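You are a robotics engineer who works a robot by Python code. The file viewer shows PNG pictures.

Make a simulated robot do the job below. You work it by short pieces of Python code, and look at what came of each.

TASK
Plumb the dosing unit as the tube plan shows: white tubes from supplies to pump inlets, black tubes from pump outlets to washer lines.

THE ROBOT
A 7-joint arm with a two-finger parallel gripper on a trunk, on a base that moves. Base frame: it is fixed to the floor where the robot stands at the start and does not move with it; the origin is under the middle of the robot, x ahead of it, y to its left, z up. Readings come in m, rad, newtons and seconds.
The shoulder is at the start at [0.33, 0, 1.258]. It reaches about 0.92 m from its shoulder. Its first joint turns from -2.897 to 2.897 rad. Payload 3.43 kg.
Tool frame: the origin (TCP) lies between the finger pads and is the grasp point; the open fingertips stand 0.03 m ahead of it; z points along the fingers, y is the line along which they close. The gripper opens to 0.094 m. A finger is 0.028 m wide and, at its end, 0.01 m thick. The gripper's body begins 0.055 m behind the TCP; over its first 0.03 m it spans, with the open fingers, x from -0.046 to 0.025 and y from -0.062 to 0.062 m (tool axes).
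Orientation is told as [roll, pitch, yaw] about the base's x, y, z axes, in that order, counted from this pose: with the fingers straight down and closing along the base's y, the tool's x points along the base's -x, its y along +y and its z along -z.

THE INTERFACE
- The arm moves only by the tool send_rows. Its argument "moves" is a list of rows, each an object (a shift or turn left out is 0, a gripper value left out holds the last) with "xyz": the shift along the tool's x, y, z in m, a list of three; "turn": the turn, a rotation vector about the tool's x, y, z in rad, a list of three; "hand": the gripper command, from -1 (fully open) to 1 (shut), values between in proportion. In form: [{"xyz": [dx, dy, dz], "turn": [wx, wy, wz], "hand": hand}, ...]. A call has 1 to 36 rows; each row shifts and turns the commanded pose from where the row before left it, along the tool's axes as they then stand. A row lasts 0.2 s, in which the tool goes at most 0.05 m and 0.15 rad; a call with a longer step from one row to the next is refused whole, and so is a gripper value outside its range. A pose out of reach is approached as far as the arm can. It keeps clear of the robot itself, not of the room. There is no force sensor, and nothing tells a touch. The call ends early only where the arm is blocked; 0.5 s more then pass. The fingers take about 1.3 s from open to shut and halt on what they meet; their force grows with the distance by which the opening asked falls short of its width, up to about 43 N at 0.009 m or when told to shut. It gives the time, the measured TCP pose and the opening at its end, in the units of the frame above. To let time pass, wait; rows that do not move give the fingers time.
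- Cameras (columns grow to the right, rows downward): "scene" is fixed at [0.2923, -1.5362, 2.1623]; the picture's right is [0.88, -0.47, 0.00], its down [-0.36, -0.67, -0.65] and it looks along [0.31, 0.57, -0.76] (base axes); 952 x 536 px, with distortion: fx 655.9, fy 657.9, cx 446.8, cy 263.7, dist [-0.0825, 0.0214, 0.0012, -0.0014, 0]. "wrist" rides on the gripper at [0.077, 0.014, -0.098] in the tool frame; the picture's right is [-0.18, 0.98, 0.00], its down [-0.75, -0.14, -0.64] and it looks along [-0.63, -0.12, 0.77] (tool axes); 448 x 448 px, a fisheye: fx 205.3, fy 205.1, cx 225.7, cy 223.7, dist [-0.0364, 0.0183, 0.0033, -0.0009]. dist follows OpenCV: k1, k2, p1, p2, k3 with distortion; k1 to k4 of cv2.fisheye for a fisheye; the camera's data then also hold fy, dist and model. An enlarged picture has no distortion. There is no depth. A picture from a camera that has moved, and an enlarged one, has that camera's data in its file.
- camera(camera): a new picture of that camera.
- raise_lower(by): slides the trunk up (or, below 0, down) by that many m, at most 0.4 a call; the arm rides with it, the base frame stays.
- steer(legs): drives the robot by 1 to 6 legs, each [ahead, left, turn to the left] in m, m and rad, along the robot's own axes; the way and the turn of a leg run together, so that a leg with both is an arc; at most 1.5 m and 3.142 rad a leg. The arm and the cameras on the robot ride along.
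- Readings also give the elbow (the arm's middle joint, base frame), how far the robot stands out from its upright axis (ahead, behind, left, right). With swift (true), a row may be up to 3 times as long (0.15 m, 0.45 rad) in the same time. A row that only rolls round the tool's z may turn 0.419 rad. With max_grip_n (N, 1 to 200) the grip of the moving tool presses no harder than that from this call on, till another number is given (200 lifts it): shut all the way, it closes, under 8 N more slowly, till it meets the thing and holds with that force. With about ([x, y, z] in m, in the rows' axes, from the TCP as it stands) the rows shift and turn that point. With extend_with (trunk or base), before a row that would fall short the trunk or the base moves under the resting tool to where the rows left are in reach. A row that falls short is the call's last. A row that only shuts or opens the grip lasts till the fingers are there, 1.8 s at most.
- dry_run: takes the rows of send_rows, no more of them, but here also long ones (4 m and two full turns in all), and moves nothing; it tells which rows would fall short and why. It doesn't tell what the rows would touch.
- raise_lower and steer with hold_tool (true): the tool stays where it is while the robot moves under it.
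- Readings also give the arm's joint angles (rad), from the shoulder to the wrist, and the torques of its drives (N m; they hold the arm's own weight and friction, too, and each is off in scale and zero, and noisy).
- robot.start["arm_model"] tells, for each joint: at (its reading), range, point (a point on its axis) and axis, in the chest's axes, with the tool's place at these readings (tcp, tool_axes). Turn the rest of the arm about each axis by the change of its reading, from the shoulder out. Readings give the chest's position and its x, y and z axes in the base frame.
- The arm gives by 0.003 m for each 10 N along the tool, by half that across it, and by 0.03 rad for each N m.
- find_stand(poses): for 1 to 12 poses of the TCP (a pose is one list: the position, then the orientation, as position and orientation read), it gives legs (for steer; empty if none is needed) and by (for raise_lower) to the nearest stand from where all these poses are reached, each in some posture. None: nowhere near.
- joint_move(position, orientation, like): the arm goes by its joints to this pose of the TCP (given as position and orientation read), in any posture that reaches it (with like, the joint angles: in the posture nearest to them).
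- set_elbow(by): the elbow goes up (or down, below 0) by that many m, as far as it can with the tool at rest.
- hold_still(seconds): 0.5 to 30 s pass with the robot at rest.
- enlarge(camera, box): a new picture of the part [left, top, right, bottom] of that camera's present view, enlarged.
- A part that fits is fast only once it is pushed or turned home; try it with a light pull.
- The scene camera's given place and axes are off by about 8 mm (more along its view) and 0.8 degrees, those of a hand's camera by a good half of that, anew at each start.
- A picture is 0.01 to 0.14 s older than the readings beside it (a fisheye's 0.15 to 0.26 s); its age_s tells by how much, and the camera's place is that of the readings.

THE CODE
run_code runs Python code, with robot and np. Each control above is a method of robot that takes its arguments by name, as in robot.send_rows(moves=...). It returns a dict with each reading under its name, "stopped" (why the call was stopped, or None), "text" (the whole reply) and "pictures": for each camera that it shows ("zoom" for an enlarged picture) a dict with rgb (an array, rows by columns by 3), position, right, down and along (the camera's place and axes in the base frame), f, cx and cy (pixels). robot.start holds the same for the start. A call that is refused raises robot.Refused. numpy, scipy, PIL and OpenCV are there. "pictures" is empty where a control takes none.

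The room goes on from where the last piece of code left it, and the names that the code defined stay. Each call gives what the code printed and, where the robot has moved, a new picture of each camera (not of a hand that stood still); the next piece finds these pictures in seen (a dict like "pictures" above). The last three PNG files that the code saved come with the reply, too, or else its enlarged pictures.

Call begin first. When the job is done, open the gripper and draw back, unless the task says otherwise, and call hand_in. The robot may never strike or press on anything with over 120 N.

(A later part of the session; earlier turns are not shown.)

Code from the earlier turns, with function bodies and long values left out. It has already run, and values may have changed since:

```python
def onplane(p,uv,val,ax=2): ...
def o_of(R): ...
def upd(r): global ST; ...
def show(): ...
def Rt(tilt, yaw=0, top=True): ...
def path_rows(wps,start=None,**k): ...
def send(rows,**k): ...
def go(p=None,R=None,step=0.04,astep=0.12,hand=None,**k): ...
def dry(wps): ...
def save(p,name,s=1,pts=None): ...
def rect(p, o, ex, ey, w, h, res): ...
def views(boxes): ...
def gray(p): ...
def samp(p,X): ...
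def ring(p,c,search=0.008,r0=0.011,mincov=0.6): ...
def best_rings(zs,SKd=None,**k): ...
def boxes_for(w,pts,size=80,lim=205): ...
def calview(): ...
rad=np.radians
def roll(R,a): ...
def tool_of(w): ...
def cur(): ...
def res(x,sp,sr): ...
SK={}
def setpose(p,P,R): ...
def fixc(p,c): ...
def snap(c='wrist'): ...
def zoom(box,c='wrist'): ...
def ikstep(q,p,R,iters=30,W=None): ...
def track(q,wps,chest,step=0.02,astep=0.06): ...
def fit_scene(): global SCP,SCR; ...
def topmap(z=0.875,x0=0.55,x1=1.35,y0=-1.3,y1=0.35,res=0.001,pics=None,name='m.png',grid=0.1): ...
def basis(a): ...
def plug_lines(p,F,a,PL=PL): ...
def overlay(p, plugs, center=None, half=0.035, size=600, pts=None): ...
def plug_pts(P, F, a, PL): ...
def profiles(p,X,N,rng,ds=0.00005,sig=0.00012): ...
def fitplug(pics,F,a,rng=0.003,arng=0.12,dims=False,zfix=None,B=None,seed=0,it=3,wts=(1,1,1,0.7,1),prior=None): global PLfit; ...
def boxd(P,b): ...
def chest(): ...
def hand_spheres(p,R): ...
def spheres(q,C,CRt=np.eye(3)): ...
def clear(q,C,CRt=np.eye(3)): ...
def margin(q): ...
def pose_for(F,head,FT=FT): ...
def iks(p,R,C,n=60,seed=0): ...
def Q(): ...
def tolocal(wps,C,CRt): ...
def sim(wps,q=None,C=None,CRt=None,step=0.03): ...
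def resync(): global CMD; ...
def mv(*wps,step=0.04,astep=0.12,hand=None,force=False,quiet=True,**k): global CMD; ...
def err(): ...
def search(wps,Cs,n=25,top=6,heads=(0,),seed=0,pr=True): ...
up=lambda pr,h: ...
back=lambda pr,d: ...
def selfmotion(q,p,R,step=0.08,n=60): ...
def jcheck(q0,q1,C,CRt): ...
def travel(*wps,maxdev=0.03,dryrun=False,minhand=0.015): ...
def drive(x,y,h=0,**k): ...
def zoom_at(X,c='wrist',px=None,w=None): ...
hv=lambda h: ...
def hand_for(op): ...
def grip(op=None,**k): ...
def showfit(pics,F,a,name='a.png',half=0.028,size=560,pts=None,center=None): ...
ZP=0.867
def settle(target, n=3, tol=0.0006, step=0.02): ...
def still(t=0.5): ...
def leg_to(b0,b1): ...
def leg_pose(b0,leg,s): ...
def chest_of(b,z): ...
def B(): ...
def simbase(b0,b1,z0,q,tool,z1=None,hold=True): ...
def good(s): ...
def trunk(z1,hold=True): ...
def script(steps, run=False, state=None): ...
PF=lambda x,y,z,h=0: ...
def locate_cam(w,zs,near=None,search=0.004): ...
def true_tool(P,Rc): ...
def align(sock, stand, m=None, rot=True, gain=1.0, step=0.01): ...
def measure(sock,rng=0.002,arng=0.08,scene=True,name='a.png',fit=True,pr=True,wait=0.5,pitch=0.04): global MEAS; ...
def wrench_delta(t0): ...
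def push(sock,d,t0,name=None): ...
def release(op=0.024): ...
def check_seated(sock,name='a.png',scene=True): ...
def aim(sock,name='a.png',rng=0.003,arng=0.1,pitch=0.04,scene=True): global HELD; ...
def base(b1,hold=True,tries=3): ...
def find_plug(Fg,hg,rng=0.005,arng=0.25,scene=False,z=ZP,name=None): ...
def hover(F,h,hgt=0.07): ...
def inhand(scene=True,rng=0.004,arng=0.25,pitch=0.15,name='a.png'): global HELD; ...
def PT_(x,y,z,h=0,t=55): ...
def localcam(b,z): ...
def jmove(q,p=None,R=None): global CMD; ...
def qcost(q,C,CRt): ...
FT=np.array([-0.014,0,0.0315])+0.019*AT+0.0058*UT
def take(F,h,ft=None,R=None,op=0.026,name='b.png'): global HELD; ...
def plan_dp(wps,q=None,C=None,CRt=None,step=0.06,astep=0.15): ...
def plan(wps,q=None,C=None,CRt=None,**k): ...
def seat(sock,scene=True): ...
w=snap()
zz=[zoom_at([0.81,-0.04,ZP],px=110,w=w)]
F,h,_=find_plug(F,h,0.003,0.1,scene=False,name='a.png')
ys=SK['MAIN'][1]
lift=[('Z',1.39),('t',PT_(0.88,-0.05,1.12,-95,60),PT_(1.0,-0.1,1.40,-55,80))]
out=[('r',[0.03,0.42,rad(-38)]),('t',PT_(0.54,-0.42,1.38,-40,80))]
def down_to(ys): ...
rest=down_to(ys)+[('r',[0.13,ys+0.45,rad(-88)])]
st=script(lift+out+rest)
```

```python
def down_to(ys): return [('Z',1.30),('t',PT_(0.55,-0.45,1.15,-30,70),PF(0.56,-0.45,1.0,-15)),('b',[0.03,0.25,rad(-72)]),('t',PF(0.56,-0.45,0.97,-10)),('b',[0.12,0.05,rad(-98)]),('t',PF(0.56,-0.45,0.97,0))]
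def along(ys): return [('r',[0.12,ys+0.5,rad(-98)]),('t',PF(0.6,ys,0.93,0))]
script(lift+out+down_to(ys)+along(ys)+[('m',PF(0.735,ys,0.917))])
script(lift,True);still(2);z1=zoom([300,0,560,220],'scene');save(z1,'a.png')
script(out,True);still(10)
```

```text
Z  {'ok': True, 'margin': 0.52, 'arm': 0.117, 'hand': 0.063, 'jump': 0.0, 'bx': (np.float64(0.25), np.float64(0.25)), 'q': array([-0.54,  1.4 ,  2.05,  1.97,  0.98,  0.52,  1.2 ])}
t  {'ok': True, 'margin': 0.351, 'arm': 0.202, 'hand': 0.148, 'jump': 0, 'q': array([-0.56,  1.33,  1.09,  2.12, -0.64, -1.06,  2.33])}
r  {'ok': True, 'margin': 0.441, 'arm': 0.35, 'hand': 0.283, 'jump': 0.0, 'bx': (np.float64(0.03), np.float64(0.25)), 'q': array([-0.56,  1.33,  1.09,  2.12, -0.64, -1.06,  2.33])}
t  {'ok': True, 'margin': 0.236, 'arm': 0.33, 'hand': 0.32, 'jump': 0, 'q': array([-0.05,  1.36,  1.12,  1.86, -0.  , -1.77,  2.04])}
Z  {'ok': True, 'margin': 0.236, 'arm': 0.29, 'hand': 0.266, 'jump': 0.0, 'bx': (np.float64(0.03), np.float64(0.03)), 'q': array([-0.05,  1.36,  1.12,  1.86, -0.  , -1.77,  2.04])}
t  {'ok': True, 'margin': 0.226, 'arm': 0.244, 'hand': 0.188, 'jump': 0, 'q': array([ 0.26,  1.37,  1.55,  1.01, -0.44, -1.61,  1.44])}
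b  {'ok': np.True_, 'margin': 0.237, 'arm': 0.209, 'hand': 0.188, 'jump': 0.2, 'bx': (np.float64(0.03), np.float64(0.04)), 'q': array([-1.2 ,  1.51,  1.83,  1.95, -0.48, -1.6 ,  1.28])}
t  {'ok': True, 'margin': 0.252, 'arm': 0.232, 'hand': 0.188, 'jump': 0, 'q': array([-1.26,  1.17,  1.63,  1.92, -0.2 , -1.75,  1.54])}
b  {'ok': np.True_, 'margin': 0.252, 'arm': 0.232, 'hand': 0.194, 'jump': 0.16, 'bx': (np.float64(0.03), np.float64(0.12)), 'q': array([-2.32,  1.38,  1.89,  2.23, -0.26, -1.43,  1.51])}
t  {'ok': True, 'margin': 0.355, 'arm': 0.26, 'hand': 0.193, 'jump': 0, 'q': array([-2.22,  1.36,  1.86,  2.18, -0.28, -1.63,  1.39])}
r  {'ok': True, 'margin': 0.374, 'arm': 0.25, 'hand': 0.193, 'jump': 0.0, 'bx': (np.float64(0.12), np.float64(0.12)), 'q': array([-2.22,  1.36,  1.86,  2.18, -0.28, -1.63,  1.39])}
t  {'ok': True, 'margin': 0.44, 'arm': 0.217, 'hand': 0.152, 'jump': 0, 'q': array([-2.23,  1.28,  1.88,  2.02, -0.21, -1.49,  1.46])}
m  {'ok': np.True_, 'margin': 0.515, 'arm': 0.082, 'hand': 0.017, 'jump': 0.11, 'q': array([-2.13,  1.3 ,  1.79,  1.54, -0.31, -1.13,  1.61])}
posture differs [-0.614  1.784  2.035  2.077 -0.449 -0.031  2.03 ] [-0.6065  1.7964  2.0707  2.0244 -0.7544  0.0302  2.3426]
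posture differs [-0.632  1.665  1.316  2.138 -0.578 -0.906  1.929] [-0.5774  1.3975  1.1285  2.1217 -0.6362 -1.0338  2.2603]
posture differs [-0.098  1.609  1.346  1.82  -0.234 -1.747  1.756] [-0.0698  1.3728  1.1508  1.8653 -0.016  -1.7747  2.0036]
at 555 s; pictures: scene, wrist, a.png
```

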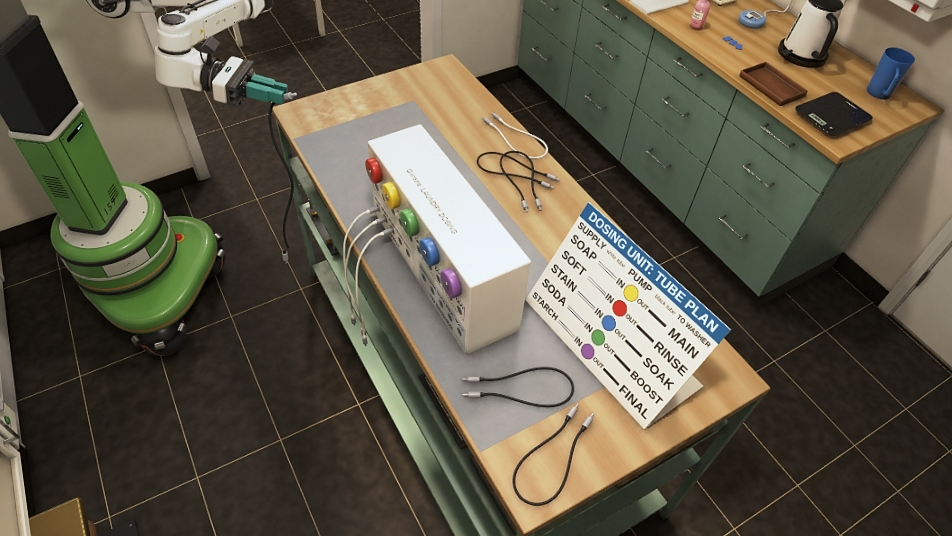

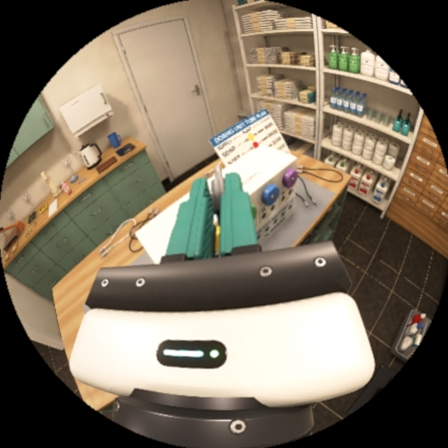

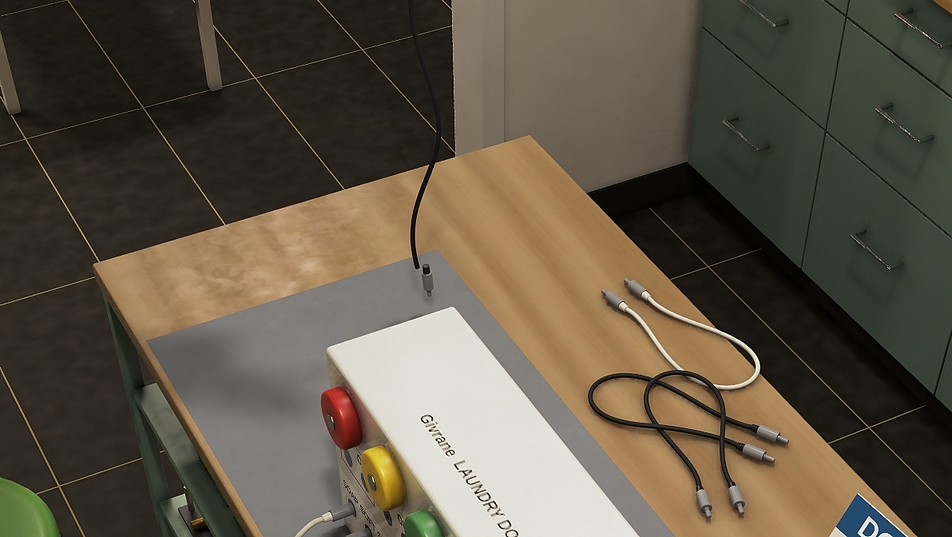

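```python
script(down_to(ys),True);script(along(ys),True);still(8);mv(PF(0.69,ys,0.917),step=0.006);aim('MAIN')
```

```text
base landed [ 0.036  0.288 -1.134] for [ 0.03    0.25   -1.2566] [-0.913  1.433  1.754  1.88  -0.463 -1.726  1.293] cut short: leg 1
rings 7 0.27 corr [ 0.6  1.7 -0.3] | tip-sock [-22.19   0.15   0.85] axis [ 1.     0.003 -0.015] sc 0.54 | held [ 2.9  0.2 43.9] [ 0.563 -0.003  0.826]
rings 7 0.65 corr [-0.6  0.6  1. ] | tip-sock [-6.05 -0.37  0.56] axis [1.    0.003 0.004] sc 0.56 | held [ 3.2  0.3 43.6] [ 0.563 -0.002  0.827]
at 604 s; pictures: scene, wrist, a.png
```

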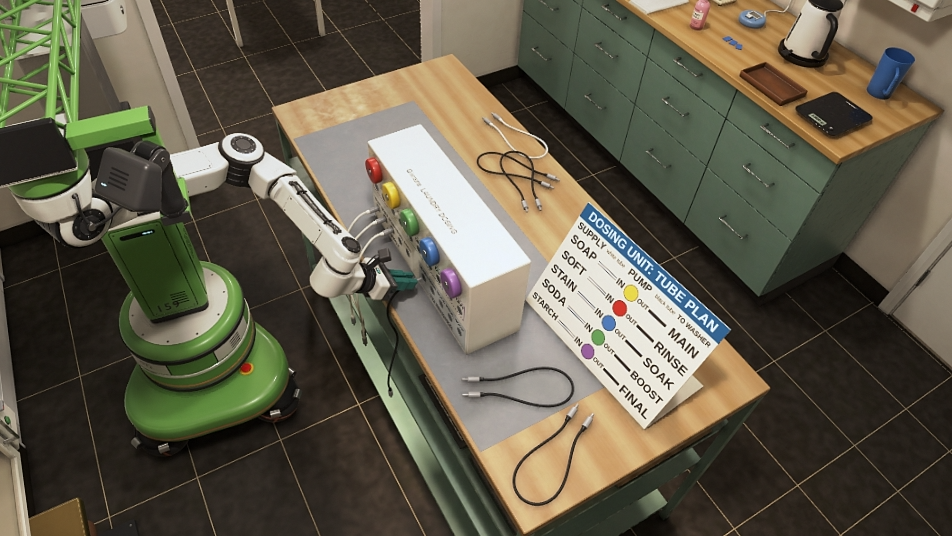

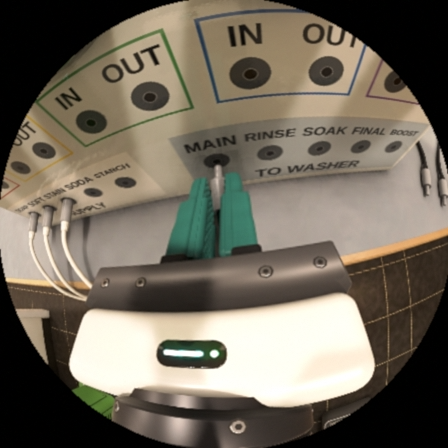

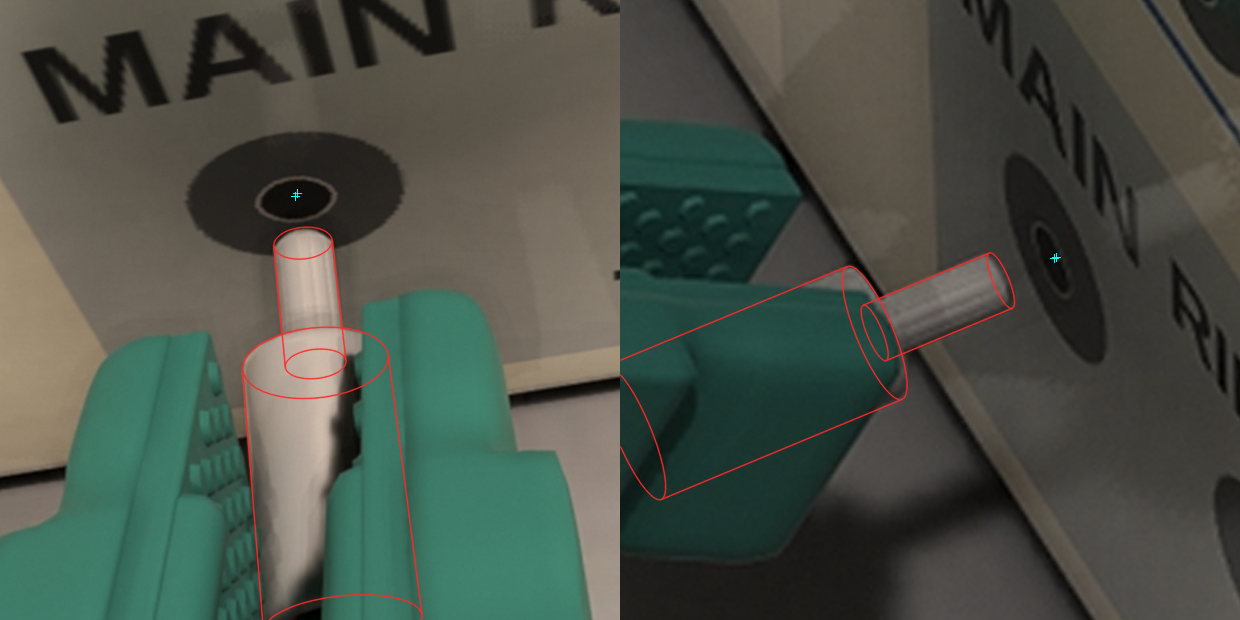

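```python
seat('MAIN')
zq=zoom([455,360,605,440],'scene');PLUGS={}
for n,(uv,uv2) in dict(B4a=((81,136),(43,137)),B4b=((85,233),(47,234)),B5a=((757,319),(775,297)),B5b=((855,382),(873,357))).items():
    F=onplane(zq,uv,ZP);a=onplane(zq,uv2,ZP)-F;F,a,s=fitplug([zq],F,a,0.004,0.2,zfix=ZP);PLUGS[n]=(F,np.arctan2(a[1],a[0]));print(n,F,np.degrees(PLUGS[n][1]),round(s,2))
```

```text
aimed [-1.56  0.35  0.05] [ 1.    -0.006 -0.004] 1
0.9/2N 2.2/2N 5.3/5N 7.7/9N 8.3/12N 9.0/15N 9.5/17N 13.6/14N 13.6/17N 13.6/1N 13.6/-2N
depth 13.6, after pull 13.6 OK side [ 0.  -0.3]
MAIN rings 11 body front - socket, mm [-0.    0.05 -0.15] axis [ 1.    -0.005  0.007] 0.67
B4a [ 0.6976 -0.8987  0.867 ] 156.00754222409682 0.61
B4b [ 0.6799 -0.9332  0.867 ] 155.01686094052172 0.58
B5a [ 0.869  -1.0738  0.867 ] 24.754156147053603 0.59
B5b [ 0.8852 -1.109   0.867 ] 24.78831253036841 0.59
at 627 s; pictures: scene, wrist, b.png
```

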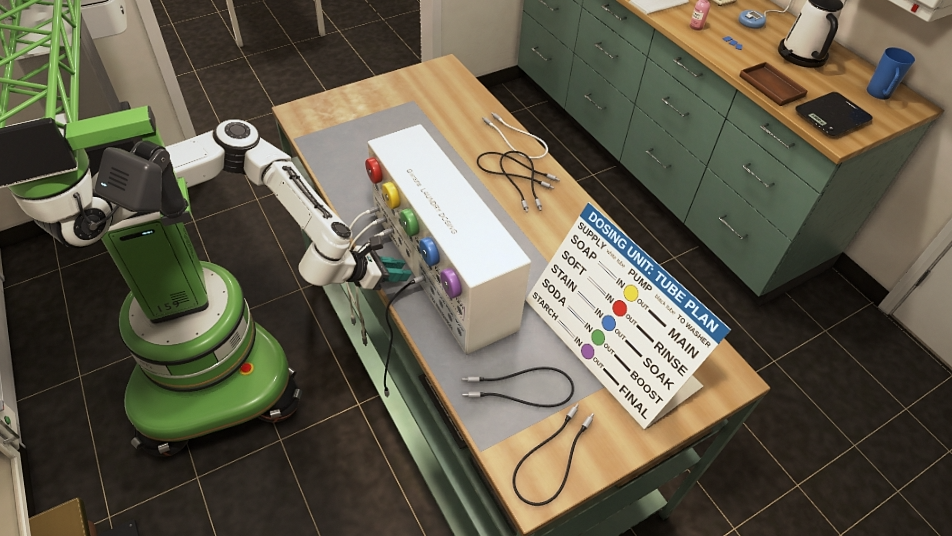

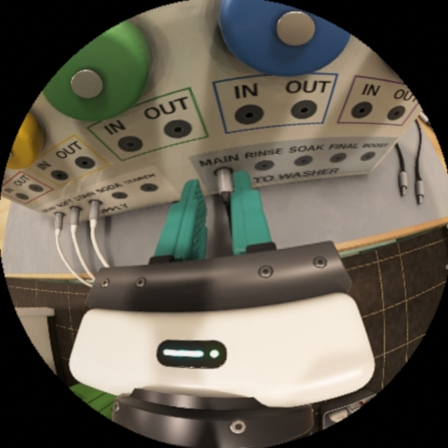

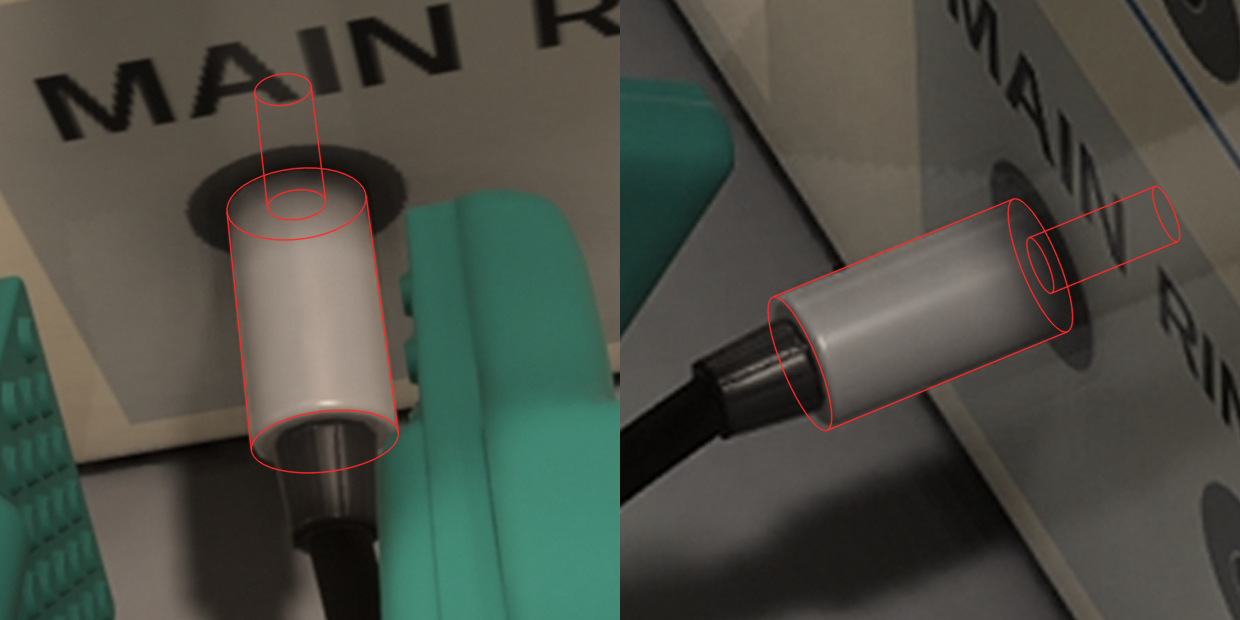

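```python
F,h=PLUGS['B5a']
toright=[('t',PF(0.58,-0.63,1.05,0)),('r',[0.16,-0.62,rad(-95)]),('t',PF(0.75,-1.1,1.02,15)),('b',[0.24,-0.72,rad(-85)]),('t',PF(F[0],F[1],0.95,25))]
st=script(toright+[('m',PF(F[0],F[1],ZP,25))])
```

```text
t  {'ok': True, 'margin': 0.338, 'arm': 0.137, 'hand': 0.066, 'jump': 0, 'q': array([-2.23,  1.43,  1.66,  2.2 , -0.45, -1.67,  1.52])}
r  {'ok': True, 'margin': 0.338, 'arm': 0.215, 'hand': 0.158, 'jump': 0.0, 'bx': (np.float64(0.12), np.float64(0.16)), 'q': array([-2.23,  1.43,  1.66,  2.2 , -0.45, -1.67,  1.52])}
t  {'ok': True, 'margin': 0.345, 'arm': 0.182, 'hand': 0.176, 'jump': 0, 'q': array([-2.09,  1.33,  1.59,  1.77, -0.38, -1.6 ,  1.58])}
b  {'ok': np.True_, 'margin': 0.207, 'arm': 0.119, 'hand': 0.176, 'jump': 0.15, 'bx': (np.float64(0.16), np.float64(0.24)), 'q': array([-2.27,  1.34,  1.73,  2.33, -0.34, -1.8 ,  1.47])}
t  {'ok': True, 'margin': 0.309, 'arm': 0.097, 'hand': 0.101, 'jump': 0, 'q': array([-2.13,  1.32,  1.79,  1.82, -0.32, -1.56,  1.4 ])}
m  {'ok': np.True_, 'margin': 0.451, 'arm': 0.078, 'hand': 0.023, 'jump': 0.05, 'q': array([-2.1 ,  1.2 ,  1.89,  1.67, -0.19, -1.46,  1.34])}
at 627 s; pictures: none, as the robot has not moved
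```

```python
script(toright,True);g=hover(F,h,0.07);show();F,h,_=find_plug(F,h,0.005,0.1,name='a.png')
```

```text
t 640.7 p [0.8357, -1.0898, 0.9604] o [-0.003, 0.964, -2.709] open 0.04 
 q [-2.103, 1.321, 1.833, 1.794, -0.305, -1.539, 1.363] elbow [0.5813, -0.8667, 1.2037] base [0.2416, -0.7164, -1.475] chest [0.2688, -1.0482, 1.3039]
plug [ 0.8695 -1.0779  0.867 ] heading 24.6 pitch 0.011 score 0.67
at 641 s; pictures: scene, wrist, a.png
```

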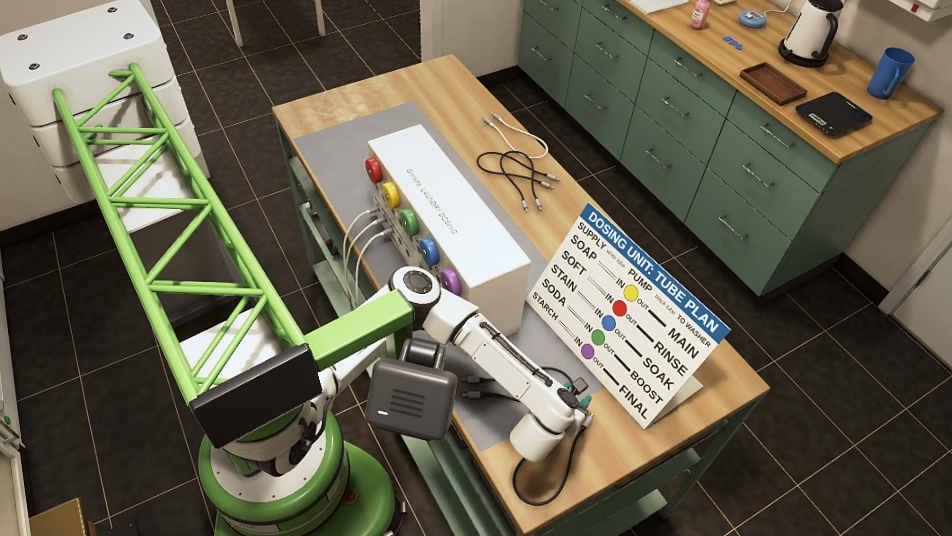

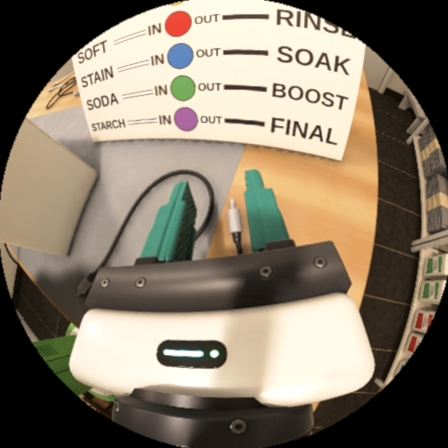

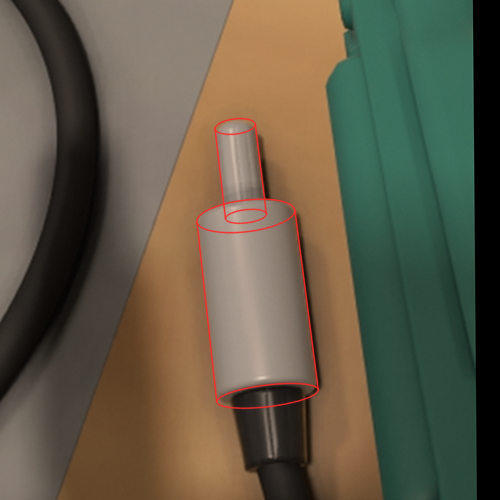

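```python
take(F,h,op=0.023)
ys=SK['BOOST'][1]
steps=[('Z',1.40),('m',PT_(0.86,-1.1,1.15,15,60)),('b',[0.16,-0.85,rad(-97)]),('t',PT_(0.82,-1.12,1.33,10,75)),('r',[0.13,-0.85,rad(-110)]),('t',PT_(0.58,-1.1,1.15,10,65),PF(0.58,-1.05,0.97,5))]
st=script(steps)
```

```text
height, force: [(-0.8, -0.0)] grasp error mm [ 1.   0.3 -1.2] opening 0.0125
opening lifted 0.0125
Z  {'ok': True, 'margin': 0.508, 'arm': 0.088, 'hand': 0.063, 'jump': 0.0, 'bx': (np.float64(0.24), np.float64(0.24)), 'q': array([-2.09,  1.28,  1.87,  1.74, -0.26, -1.5 ,  1.34])}
m  {'ok': np.True_, 'margin': 0.435, 'arm': 0.14, 'hand': 0.097, 'jump': 0.07, 'q': array([-2.15,  1.51,  1.73,  2.04, -0.4 , -1.57,  1.44])}
b  {'ok': np.True_, 'margin': 0.412, 'arm': 0.212, 'hand': 0.155, 'jump': 0.15, 'bx': (np.float64(0.16), np.float64(0.24)), 'q': array([-2.45,  1.56,  1.75,  1.49, -0.51, -0.98,  1.7 ])}
t  {'ok': True, 'margin': 0.29, 'arm': 0.232, 'hand': 0.155, 'jump': 0, 'q': array([-2.55,  1.14,  1.04,  1.89, -0.25, -1.27,  2.34])}
r  {'ok': True, 'margin': 0.31, 'arm': 0.318, 'hand': 0.278, 'jump': 0.0, 'bx': (np.float64(0.13), np.float64(0.16)), 'q': array([-2.55,  1.14,  1.04,  1.89, -0.25, -1.27,  2.34])}
t  {'ok': True, 'margin': 0.064, 'arm': 0.267, 'hand': 0.195, 'jump': 0, 'q': array([-2.7 ,  1.66,  2.43,  1.91, -0.01, -0.96,  0.91])}
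at 651 s; pictures: scene, wrist, b.png
```

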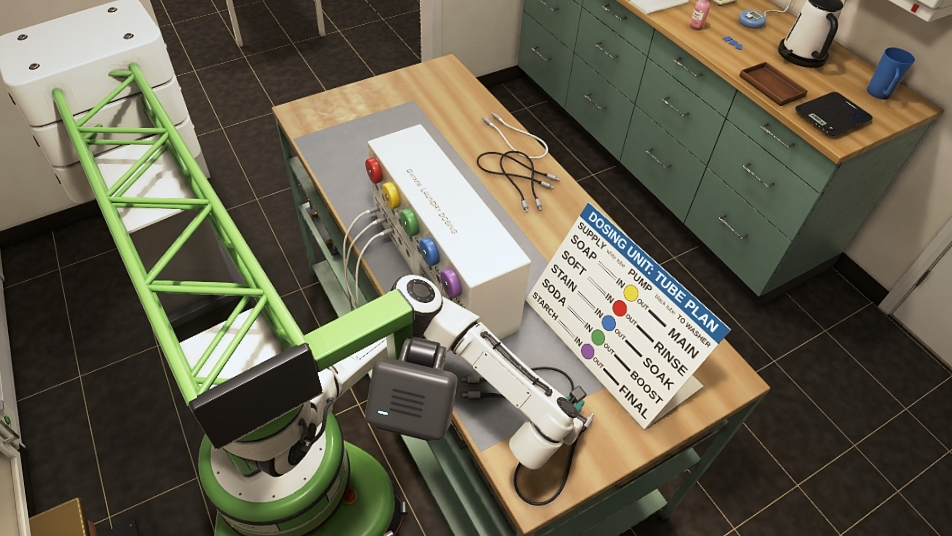

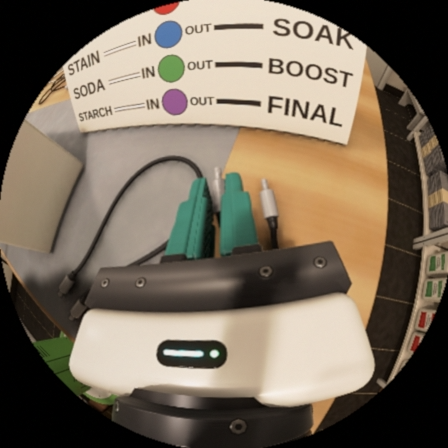

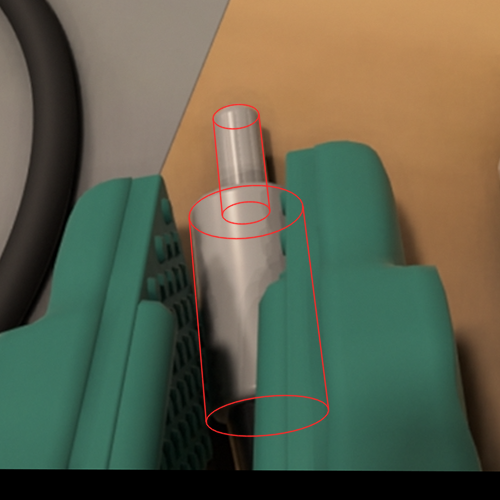

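```python
steps=[('Z',1.40),('m',PT_(0.86,-1.1,1.15,15,60)),('b',[0.13,-0.75,rad(-99)]),('t',PT_(0.80,-1.13,1.35,5,75)),('m',PT_(0.64,-1.2,1.33,-10,70)),('m',PT_(0.57,-1.2,1.15,-10,62)),('Z',1.3),('t',PF(0.56,-1.17,0.97,0))]
st=script(steps);script([('r',[0.12,-0.30,rad(-99)])],state=st)
script(steps[:4],True);still(2);save(snap('scene'),'a.png')
```

```text
Z  {'ok': True, 'margin': 0.508, 'arm': 0.088, 'hand': 0.063, 'jump': 0.0, 'bx': (np.float64(0.24), np.float64(0.24)), 'q': array([-2.09,  1.28,  1.87,  1.74, -0.26, -1.5 ,  1.34])}
m  {'ok': np.True_, 'margin': 0.435, 'arm': 0.14, 'hand': 0.097, 'jump': 0.07, 'q': array([-2.15,  1.51,  1.73,  2.04, -0.4 , -1.57,  1.44])}
b  {'ok': np.True_, 'margin': 0.435, 'arm': 0.212, 'hand': 0.155, 'jump': 0.24, 'bx': (np.float64(0.13), np.float64(0.24)), 'q': array([-2.22,  1.51,  1.69,  1.27, -0.5 , -1.05,  1.73])}
t  {'ok': True, 'margin': 0.468, 'arm': 0.232, 'hand': 0.155, 'jump': 0, 'q': array([-2.39,  1.32,  1.14,  1.79, -0.28, -1.3 ,  2.16])}
m  {'ok': np.True_, 'margin': 0.293, 'arm': 0.324, 'hand': 0.309, 'jump': 0.09, 'q': array([-2.51,  1.28,  1.16,  2.27, -0.48, -1.48,  2.14])}
m  {'ok': np.True_, 'margin': 0.157, 'arm': 0.334, 'hand': 0.332, 'jump': 0.07, 'q': array([-2.69,  1.03,  1.6 ,  2.41, -0.19, -1.44,  2.07])}
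Z  {'ok': True, 'margin': 0.157, 'arm': 0.324, 'hand': 0.248, 'jump': 0.0, 'bx': (np.float64(0.13), np.float64(0.13)), 'q': array([-2.69,  1.03,  1.6 ,  2.41, -0.19, -1.44,  2.07])}
t  {'ok': True, 'margin': 0.199, 'arm': 0.282, 'hand': 0.212, 'jump': 0, 'q': array([-2.46,  1.43,  1.95,  2.3 , -0.25, -1.51,  1.39])}
r  {'ok': True, 'margin': 0.27, 'arm': 0.27, 'hand': 0.201, 'jump': 0.0, 'bx': (np.float64(0.12), np.float64(0.13)), 'q': array([-2.46,  1.43,  1.95,  2.3 , -0.25, -1.51,  1.39])}
posture differs [-2.424  1.752  1.536  1.735 -0.476 -1.148  1.693] [-2.3962  1.3197  1.1349  1.7756 -0.2825 -1.2912  2.1679]
at 663 s; pictures: scene, wrist, a.png
```

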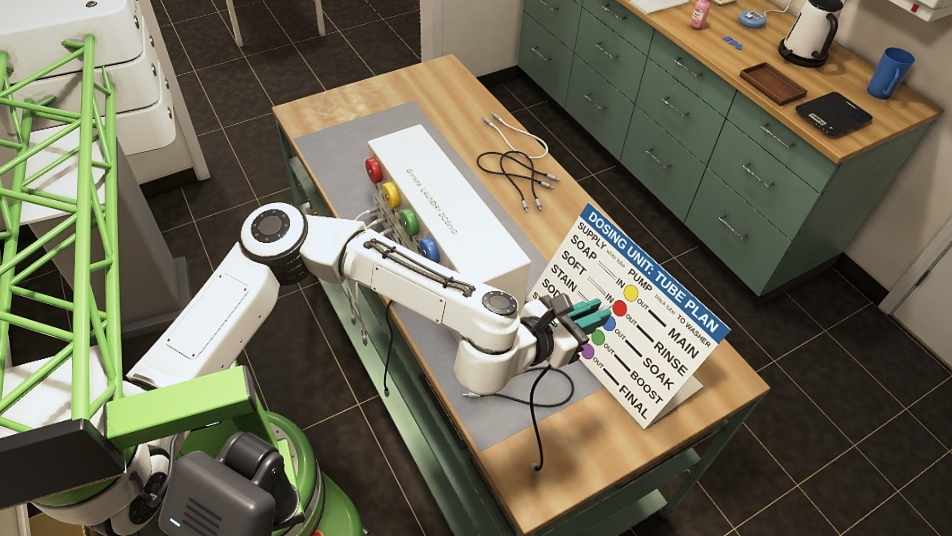

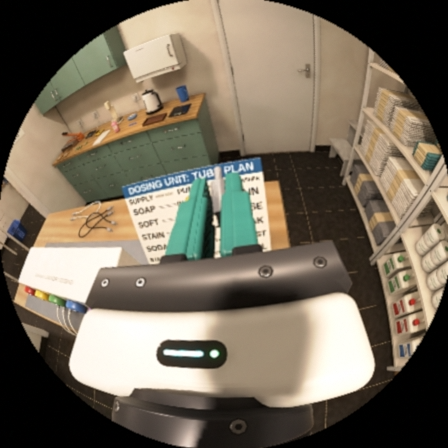

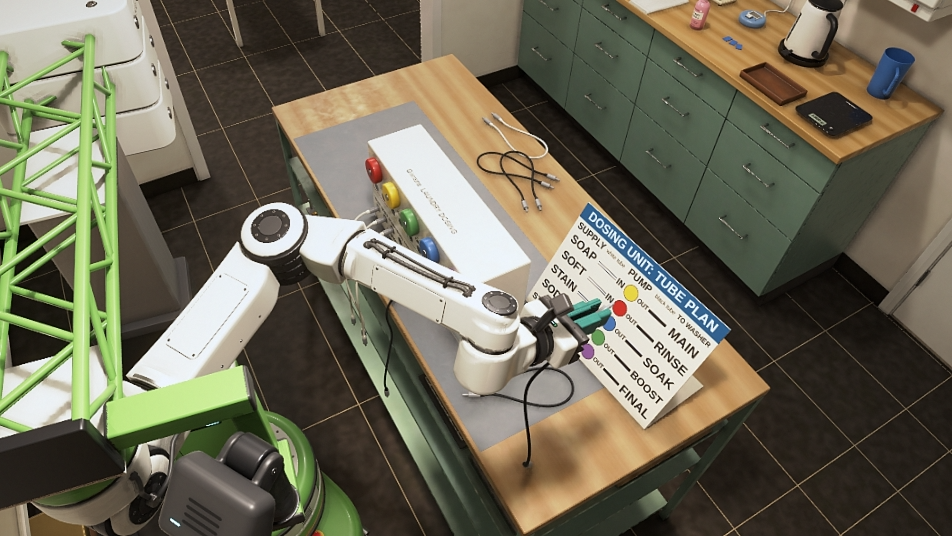

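```python
ys=SK['RINSE'][1]
mv(PT_(0.62,-1.2,1.34,-10,70),step=0.01);still(5)
script([('t',PT_(0.57,-1.2,1.15,-10,62)),('Z',1.3),('t',PF(0.56,-1.17,0.97,0))],True)
script([('r',[0.12,-0.27,rad(-99)]),('t',PF(0.6,ys,0.93,0))],True);still(8);mv(PF(0.69,ys,0.917),step=0.006);aim('RINSE')
```

```text
rings 7 0.44 corr [-1.5  0.4  1.3] | tip-sock [-21.83   0.15   1.76] axis [ 1.    -0.001 -0.004] sc 0.51 | held [ 2.4  0.3 42.5] [0.569 0.001 0.822]
rings 7 0.26 corr [-0.6  0.7  0.6] | tip-sock [-5.57 -0.67 -1.  ] axis [ 1.    -0.001 -0.002] sc 0.56 | held [ 2.4  0.3 42.6] [0.572 0.002 0.821]
at 705 s; pictures: scene, wrist, a.png
```

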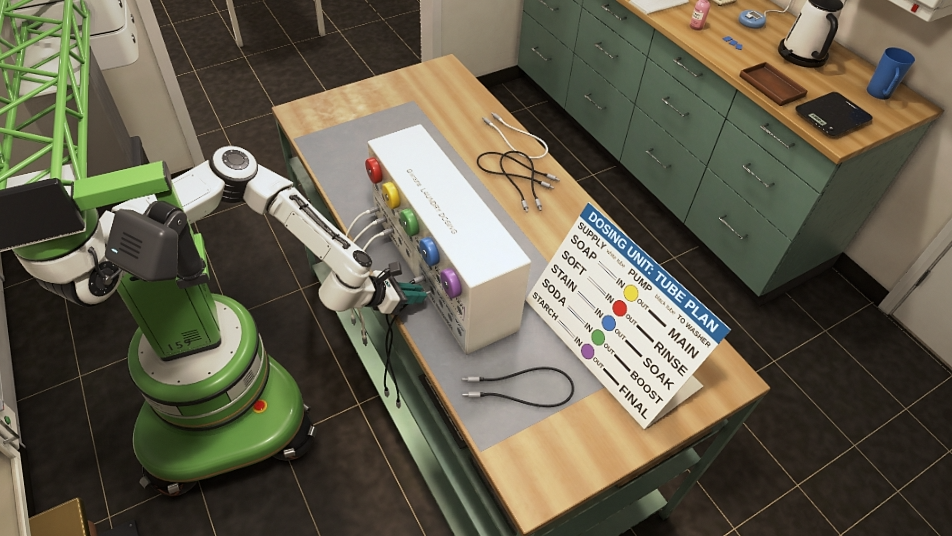

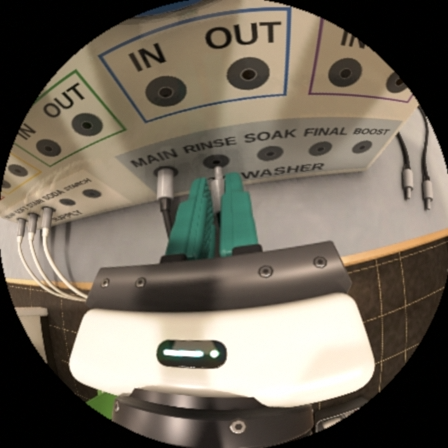

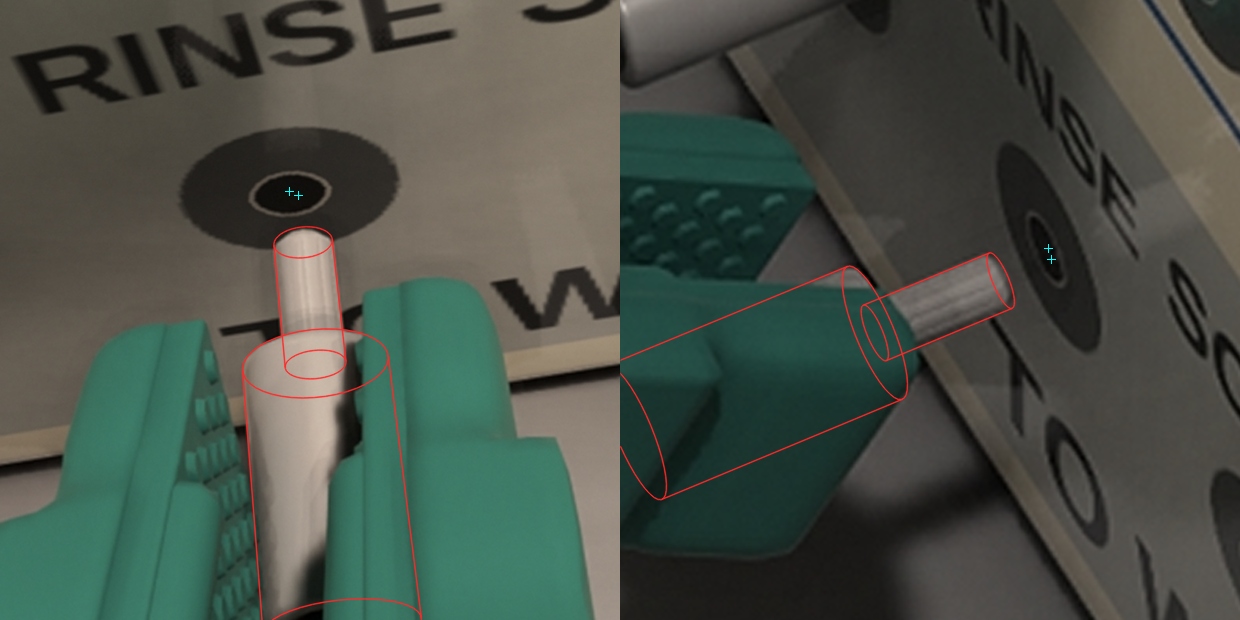

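```python
seat('RINSE')
F,h=PLUGS['B4b']
steps=[('t',PF(0.58,ys,1.05,0)),('r',[0.16,-0.65,rad(-95)]),('t',PF(0.72,-1.08,1.05,20)),('b',[0.26,-0.95,rad(-75)]),('t',PF(0.74,-1.02,1.1,70)),('b',[0.27,-1.1,rad(-45)]),('t',PF(0.72,-0.98,1.08,120),PF(F[0],F[1],0.95,155)),('m',PF(F[0],F[1],ZP,155))]
st=script(steps)
```

```text
aimed [-2.01  0.31 -0.02] [ 1.    -0.001  0.006] 0
-0.4/0N 0.5/1N 1.1/4N 2.9/4N 6.8/5N 8.3/12N 8.9/14N 9.6/16N 13.5/13N 13.5/17N 13.5/-5N 13.4/-6N
depth 13.5, after pull 13.4 OK side [-0.   0.4]
RINSE rings 10 body front - socket, mm [ 0.02  0.04 -0.15] axis [ 1.    -0.01   0.014] 0.69
t  {'ok': True, 'margin': 0.259, 'arm': 0.141, 'hand': 0.07, 'jump': 0, 'q': array([-2.6 ,  1.45,  1.69,  2.3 , -0.45, -1.45,  1.64])}
r  {'ok': True, 'margin': 0.259, 'arm': 0.223, 'hand': 0.15, 'jump': 0.0, 'bx': (np.float64(0.12), np.float64(0.16)), 'q': array([-2.6 ,  1.45,  1.69,  2.3 , -0.45, -1.45,  1.64])}
t  {'ok': True, 'margin': 0.315, 'arm': 0.208, 'hand': 0.185, 'jump': 0, 'q': array([-2.18,  1.46,  1.64,  1.91, -0.49, -1.69,  1.45])}
b BAD {'ok': np.False_, 'margin': 0.037, 'arm': 0.208, 'hand': 0.2, 'jump': 0.14, 'bx': (np.float64(0.16), np.float64(0.26)), 'q': array([-2.79,  1.84,  1.99,  2.53, -0.33, -1.17,  1.28])}
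t  {'ok': True, 'margin': 0.051, 'arm': 0.209, 'hand': 0.165, 'jump': 0, 'q': array([-2.44,  1.9 ,  1.86,  2.22, -0.95, -1.8 ,  0.83])}
b BAD {'ok': np.False_, 'margin': 0.044, 'arm': 0.186, 'hand': 0.136, 'jump': 0.05, 'bx': (np.float64(0.25), np.float64(0.27)), 'q': array([-2.39,  1.94,  1.86,  2.52, -0.77, -1.68,  0.9 ])}
t BAD {'ok': True, 'margin': 0.105, 'arm': 0.001, 'hand': 0.061, 'jump': 0, 'q': array([-2.11,  1.66,  2.27,  1.49, -1.44, -1.8 ,  0.29])}
m BAD {'ok': np.True_, 'margin': 0.207, 'arm': 0.003, 'hand': 0.023, 'jump': 0.06, 'q': array([-2.06,  1.49,  2.33,  1.32, -1.36, -1.72,  0.3 ])}
at 727 s; pictures: scene, wrist, b.png
```

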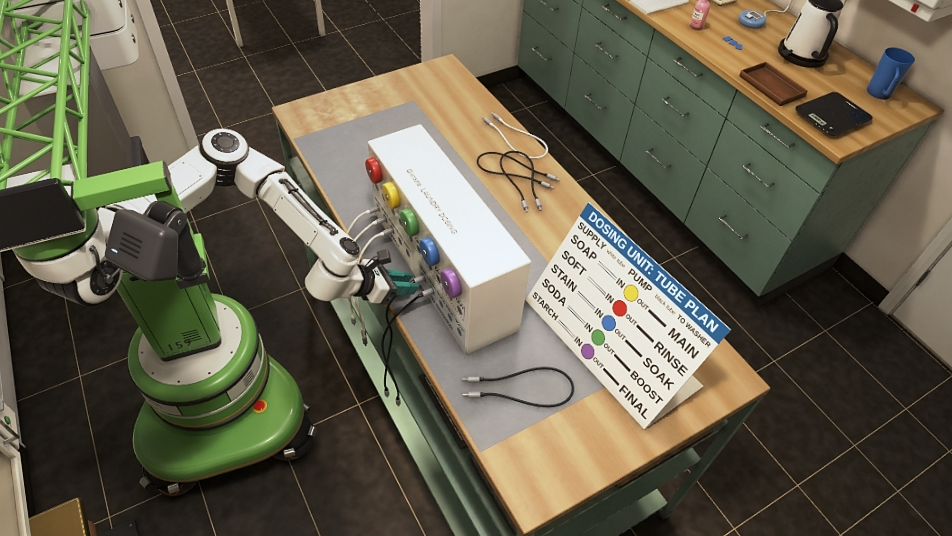

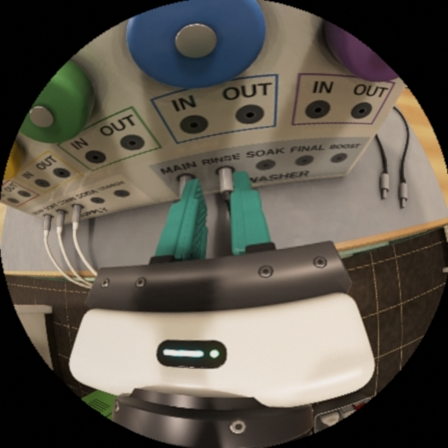

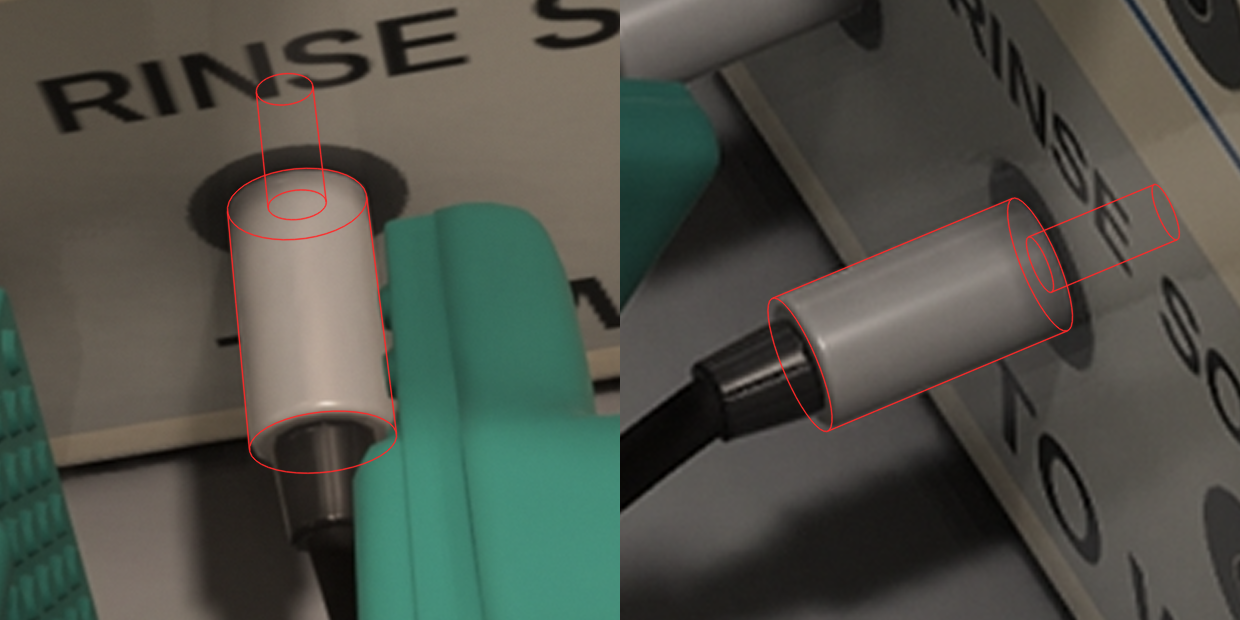

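```python
VC=np.array([0,0,0.0315-0.0058])
def PV(x,y,z,h,t=0):
    R=Rt(rad(t),rad(h));return np.array([x,y,z])-R@VC,R
Cb=F-0.013*hv(h)
go1=[('t',PF(0.58,ys,1.05,0)),('r',[0.16,-0.6,rad(-95)]),('t',PV(0.66,-1.0,1.02,-15,25),PV(Cb[0],Cb[1],0.95,-25))]
st=script(go1+[('m',PV(Cb[0],Cb[1],ZP,-25)),('m',PV(Cb[0],Cb[1]-0.02,0.93,-25),PV(0.68,-1.05,0.93,40),PV(0.75,-1.15,0.9,120),PV(0.76,-1.16,ZP,120)),('m',PV(0.76,-1.16,0.95,120)),('t',PV(0.75,-1.15,0.98,20),PF(0.76,-1.17,0.95,-65)),('m',PF(0.76,-1.17,ZP,-65))])
```

```text
t  {'ok': True, 'margin': 0.259, 'arm': 0.141, 'hand': 0.07, 'jump': 0, 'q': array([-2.6 ,  1.45,  1.69,  2.3 , -0.45, -1.45,  1.64])}
r  {'ok': True, 'margin': 0.259, 'arm': 0.216, 'hand': 0.142, 'jump': 0.0, 'bx': (np.float64(0.12), np.float64(0.16)), 'q': array([-2.6 ,  1.45,  1.69,  2.3 , -0.45, -1.45,  1.64])}
t BAD {'ok': True, 'margin': 0.035, 'arm': 0.017, 'hand': 0.041, 'jump': 0, 'q': array([-2.31,  1.49,  1.81,  1.25, -1.57, -1.31,  2.97])}
m BAD {'ok': np.False_, 'margin': 0.009, 'arm': -0.028, 'hand': 0.027, 'jump': 0.35, 'q': array([-2.21,  1.56,  2.21,  1.14, -1.83, -0.98,  2.99])}
m BAD {'ok': np.True_, 'margin': 0.009, 'arm': -0.028, 'hand': 0.027, 'jump': 0.2, 'q': array([-1.49,  1.36,  2.36,  0.26, -2.3 , -1.18,  0.69])}
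m  {'ok': np.True_, 'margin': 0.207, 'arm': 0.097, 'hand': 0.087, 'jump': 0.16, 'q': array([-1.6 ,  1.58,  2.33,  0.57, -2.25, -1.2 ,  0.55])}
no plan [ 0.75   -1.15    1.0057]
at 727 s; pictures: none, as the robot has not moved
```

```python
go1=[('t',PF(0.58,ys,1.05,0)),('r',[0.2,-0.85,rad(-90)]),('Z',1.36),('t',PV(0.70,-1.12,1.05,60,15),PV(0.68,-1.0,1.0,130,0),PV(Cb[0],Cb[1],0.95,155))]
st=script(go1+[('m',PV(Cb[0],Cb[1],ZP,155)),('m',PV(Cb[0],Cb[1]-0.02,0.93,155),PV(0.68,-1.05,0.93,220),PV(0.75,-1.15,0.9,295),PV(0.76,-1.16,ZP,295)),('m',PV(0.76,-1.16,0.95,295)),
   ('t',PV(0.75,-1.15,1.0,180),PV(0.75,-1.15,1.0,60),PV(0.72,-1.15,1.0,0,40)),('b',[0.2,-0.55,rad(-85)]),('t',PF(0.76,-1.17,0.95,-65)),('m',PF(0.76,-1.17,ZP,-65))])
```

```text
t  {'ok': True, 'margin': 0.259, 'arm': 0.141, 'hand': 0.07, 'jump': 0, 'q': array([-2.6 ,  1.45,  1.69,  2.3 , -0.45, -1.45,  1.64])}
r  {'ok': True, 'margin': 0.259, 'arm': 0.216, 'hand': 0.141, 'jump': 0.0, 'bx': (np.float64(0.12), np.float64(0.2)), 'q': array([-2.6 ,  1.45,  1.69,  2.3 , -0.45, -1.45,  1.64])}
Z  {'ok': True, 'margin': 0.259, 'arm': 0.258, 'hand': 0.206, 'jump': 0.0, 'bx': (np.float64(0.2), np.float64(0.2)), 'q': array([-2.6 ,  1.45,  1.69,  2.3 , -0.45, -1.45,  1.64])}
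t BAD {'ok': True, 'margin': 0.2, 'arm': 0.016, 'hand': 0.041, 'jump': 0, 'q': array([-2.64,  1.54,  2.08,  1.24, -1.72, -1.08,  0.3 ])}
m BAD {'ok': np.True_, 'margin': 0.219, 'arm': -0.01, 'hand': 0.041, 'jump': 0.06, 'q': array([-2.59,  1.39,  2.13,  1.08, -1.68, -0.99,  0.36])}
m BAD {'ok': np.True_, 'margin': 0.249, 'arm': -0.009, 'hand': 0.041, 'jump': 0.09, 'q': array([-2.13,  1.4 ,  2.16,  1.01, -1.74, -0.98, -2.46])}
m  {'ok': np.True_, 'margin': 0.406, 'arm': 0.095, 'hand': 0.087, 'jump': 0.07, 'q': array([-2.19,  1.55,  2.12,  1.18, -1.78, -1.06, -2.52])}
t  {'ok': True, 'margin': 0.281, 'arm': 0.1, 'hand': 0.104, 'jump': 0, 'q': array([-2.58,  1.5 ,  1.93,  1.99, -0.64, -1.  ,  1.81])}
b  {'ok': np.True_, 'margin': 0.281, 'arm': 0.122, 'hand': 0.171, 'jump': 0.09, 'bx': (np.float64(0.2), np.float64(0.2)), 'q': array([-1.74,  1.28,  1.7 ,  1.79, -0.56, -1.52,  1.55])}
t  {'ok': True, 'margin': 0.393, 'arm': 0.086, 'hand': 0.106, 'jump': 0, 'q': array([-1.88,  1.55,  2.17,  1.66, -0.06, -0.13,  1.62])}
m  {'ok': np.True_, 'margin': 0.391, 'arm': 0.059, 'hand': 0.023, 'jump': 0.07, 'q': array([-1.86,  1.34,  2.17,  1.47,  0.06, -0.08,  1.67])}
at 727 s; pictures: none, as the robot has not moved
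```

```python
def ft_for(t):
    t=rad(t);return np.array([-0.014,0,0.0315])+0.019*np.array([np.cos(t),0,np.sin(t)])+0.0058*np.array([np.sin(t),0,-np.cos(t)])
def PG(x,y,z,h,t):
    R=Rt(rad(t),rad(h));return np.array([x,y,z])-R@ft_for(t),R
go1=[('t',PF(0.58,ys,1.05,0)),('r',[0.24,-0.92,rad(-80)]),('Z',1.33),('t',PG(0.72,-1.14,1.03,60,25),PG(0.69,-1.03,1.0,130,25),PG(F[0],F[1],0.95,155,25))]
st=script(go1+[('m',PG(F[0],F[1],ZP,155,25)),('m',PG(F[0],F[1]-0.02,0.93,155,25),PG(0.67,-1.07,0.93,220,25),PG(0.75,-1.16,0.9,295,25),PG(0.76,-1.17,ZP,295,25)),('m',PG(0.76,-1.17,0.95,295,25))])
```

```text
t  {'ok': True, 'margin': 0.259, 'arm': 0.141, 'hand': 0.07, 'jump': 0, 'q': array([-2.6 ,  1.45,  1.69,  2.3 , -0.45, -1.45,  1.64])}
r  {'ok': True, 'margin': 0.259, 'arm': 0.193, 'hand': 0.116, 'jump': 0.0, 'bx': (np.float64(0.12), np.float64(0.24)), 'q': array([-2.6 ,  1.45,  1.69,  2.3 , -0.45, -1.45,  1.64])}
Z  {'ok': True, 'margin': 0.259, 'arm': 0.229, 'hand': 0.176, 'jump': 0.0, 'bx': (np.float64(0.24), np.float64(0.24)), 'q': array([-2.6 ,  1.45,  1.69,  2.3 , -0.45, -1.45,  1.64])}
t  {'ok': True, 'margin': 0.288, 'arm': 0.033, 'hand': 0.041, 'jump': 0, 'q': array([-2.56,  1.5 ,  1.94,  1.26, -1.48, -1.61,  0.31])}
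m BAD {'ok': np.True_, 'margin': 0.305, 'arm': 0.02, 'hand': 0.041, 'jump': 0.06, 'q': array([-2.5 ,  1.37,  2.  ,  1.11, -1.41, -1.51,  0.35])}
m BAD {'ok': np.True_, 'margin': 0.13, 'arm': 0.02, 'hand': 0.041, 'jump': 0.1, 'q': array([-2.69,  1.12,  1.83,  1.52, -1.47, -1.02, -2.21])}
m  {'ok': np.True_, 'margin': 0.165, 'arm': 0.112, 'hand': 0.065, 'jump': 0.05, 'q': array([-2.7 ,  1.24,  1.75,  1.66, -1.54, -1.12, -2.32])}
at 727 s; pictures: none, as the robot has not moved
```

```python
go1=[('t',PF(0.58,ys,1.05,0)),('r',[0.26,-1.07,rad(-72)]),('Z',1.33),('t',PG(0.72,-1.2,1.03,70,25),PG(0.69,-1.03,1.0,130,25),PG(F[0],F[1],0.95,155,25))]
st=script(go1+[('m',PG(F[0],F[1],ZP,155,25)),('m',PG(F[0],F[1]-0.02,0.93,155,25),PG(0.67,-1.07,0.93,220,25),PG(0.73,-1.15,0.9,285,25),PG(0.74,-1.16,ZP,285,25)),('m',PG(0.74,-1.16,0.95,285,25))])
```

```text
t  {'ok': True, 'margin': 0.259, 'arm': 0.141, 'hand': 0.07, 'jump': 0, 'q': array([-2.6 ,  1.45,  1.69,  2.3 , -0.45, -1.45,  1.64])}
r  {'ok': True, 'margin': 0.259, 'arm': 0.202, 'hand': 0.127, 'jump': 0.0, 'bx': (np.float64(0.11), np.float64(0.26)), 'q': array([-2.6 ,  1.45,  1.69,  2.3 , -0.45, -1.45,  1.64])}
Z  {'ok': True, 'margin': 0.259, 'arm': 0.211, 'hand': 0.151, 'jump': 0.0, 'bx': (np.float64(0.26), np.float64(0.26)), 'q': array([-2.6 ,  1.45,  1.69,  2.3 , -0.45, -1.45,  1.64])}
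t  {'ok': True, 'margin': 0.217, 'arm': 0.039, 'hand': 0.041, 'jump': 0, 'q': array([-2.6 ,  1.52,  1.98,  1.1 , -1.44, -1.53,  0.64])}
m  {'ok': np.True_, 'margin': 0.262, 'arm': 0.022, 'hand': 0.041, 'jump': 0.06, 'q': array([-2.54,  1.38,  2.02,  0.94, -1.39, -1.43,  0.67])}
m BAD {'ok': np.True_, 'margin': 0.001, 'arm': 0.022, 'hand': 0.041, 'jump': 0.09, 'q': array([-2.82,  1.21,  1.92,  1.41, -1.72, -1.13, -1.62])}
m BAD {'ok': np.True_, 'margin': 0.015, 'arm': 0.105, 'hand': 0.065, 'jump': 0.05, 'q': array([-2.85,  1.34,  1.85,  1.56, -1.78, -1.2 , -1.72])}
at 727 s; pictures: none, as the robot has not moved
```

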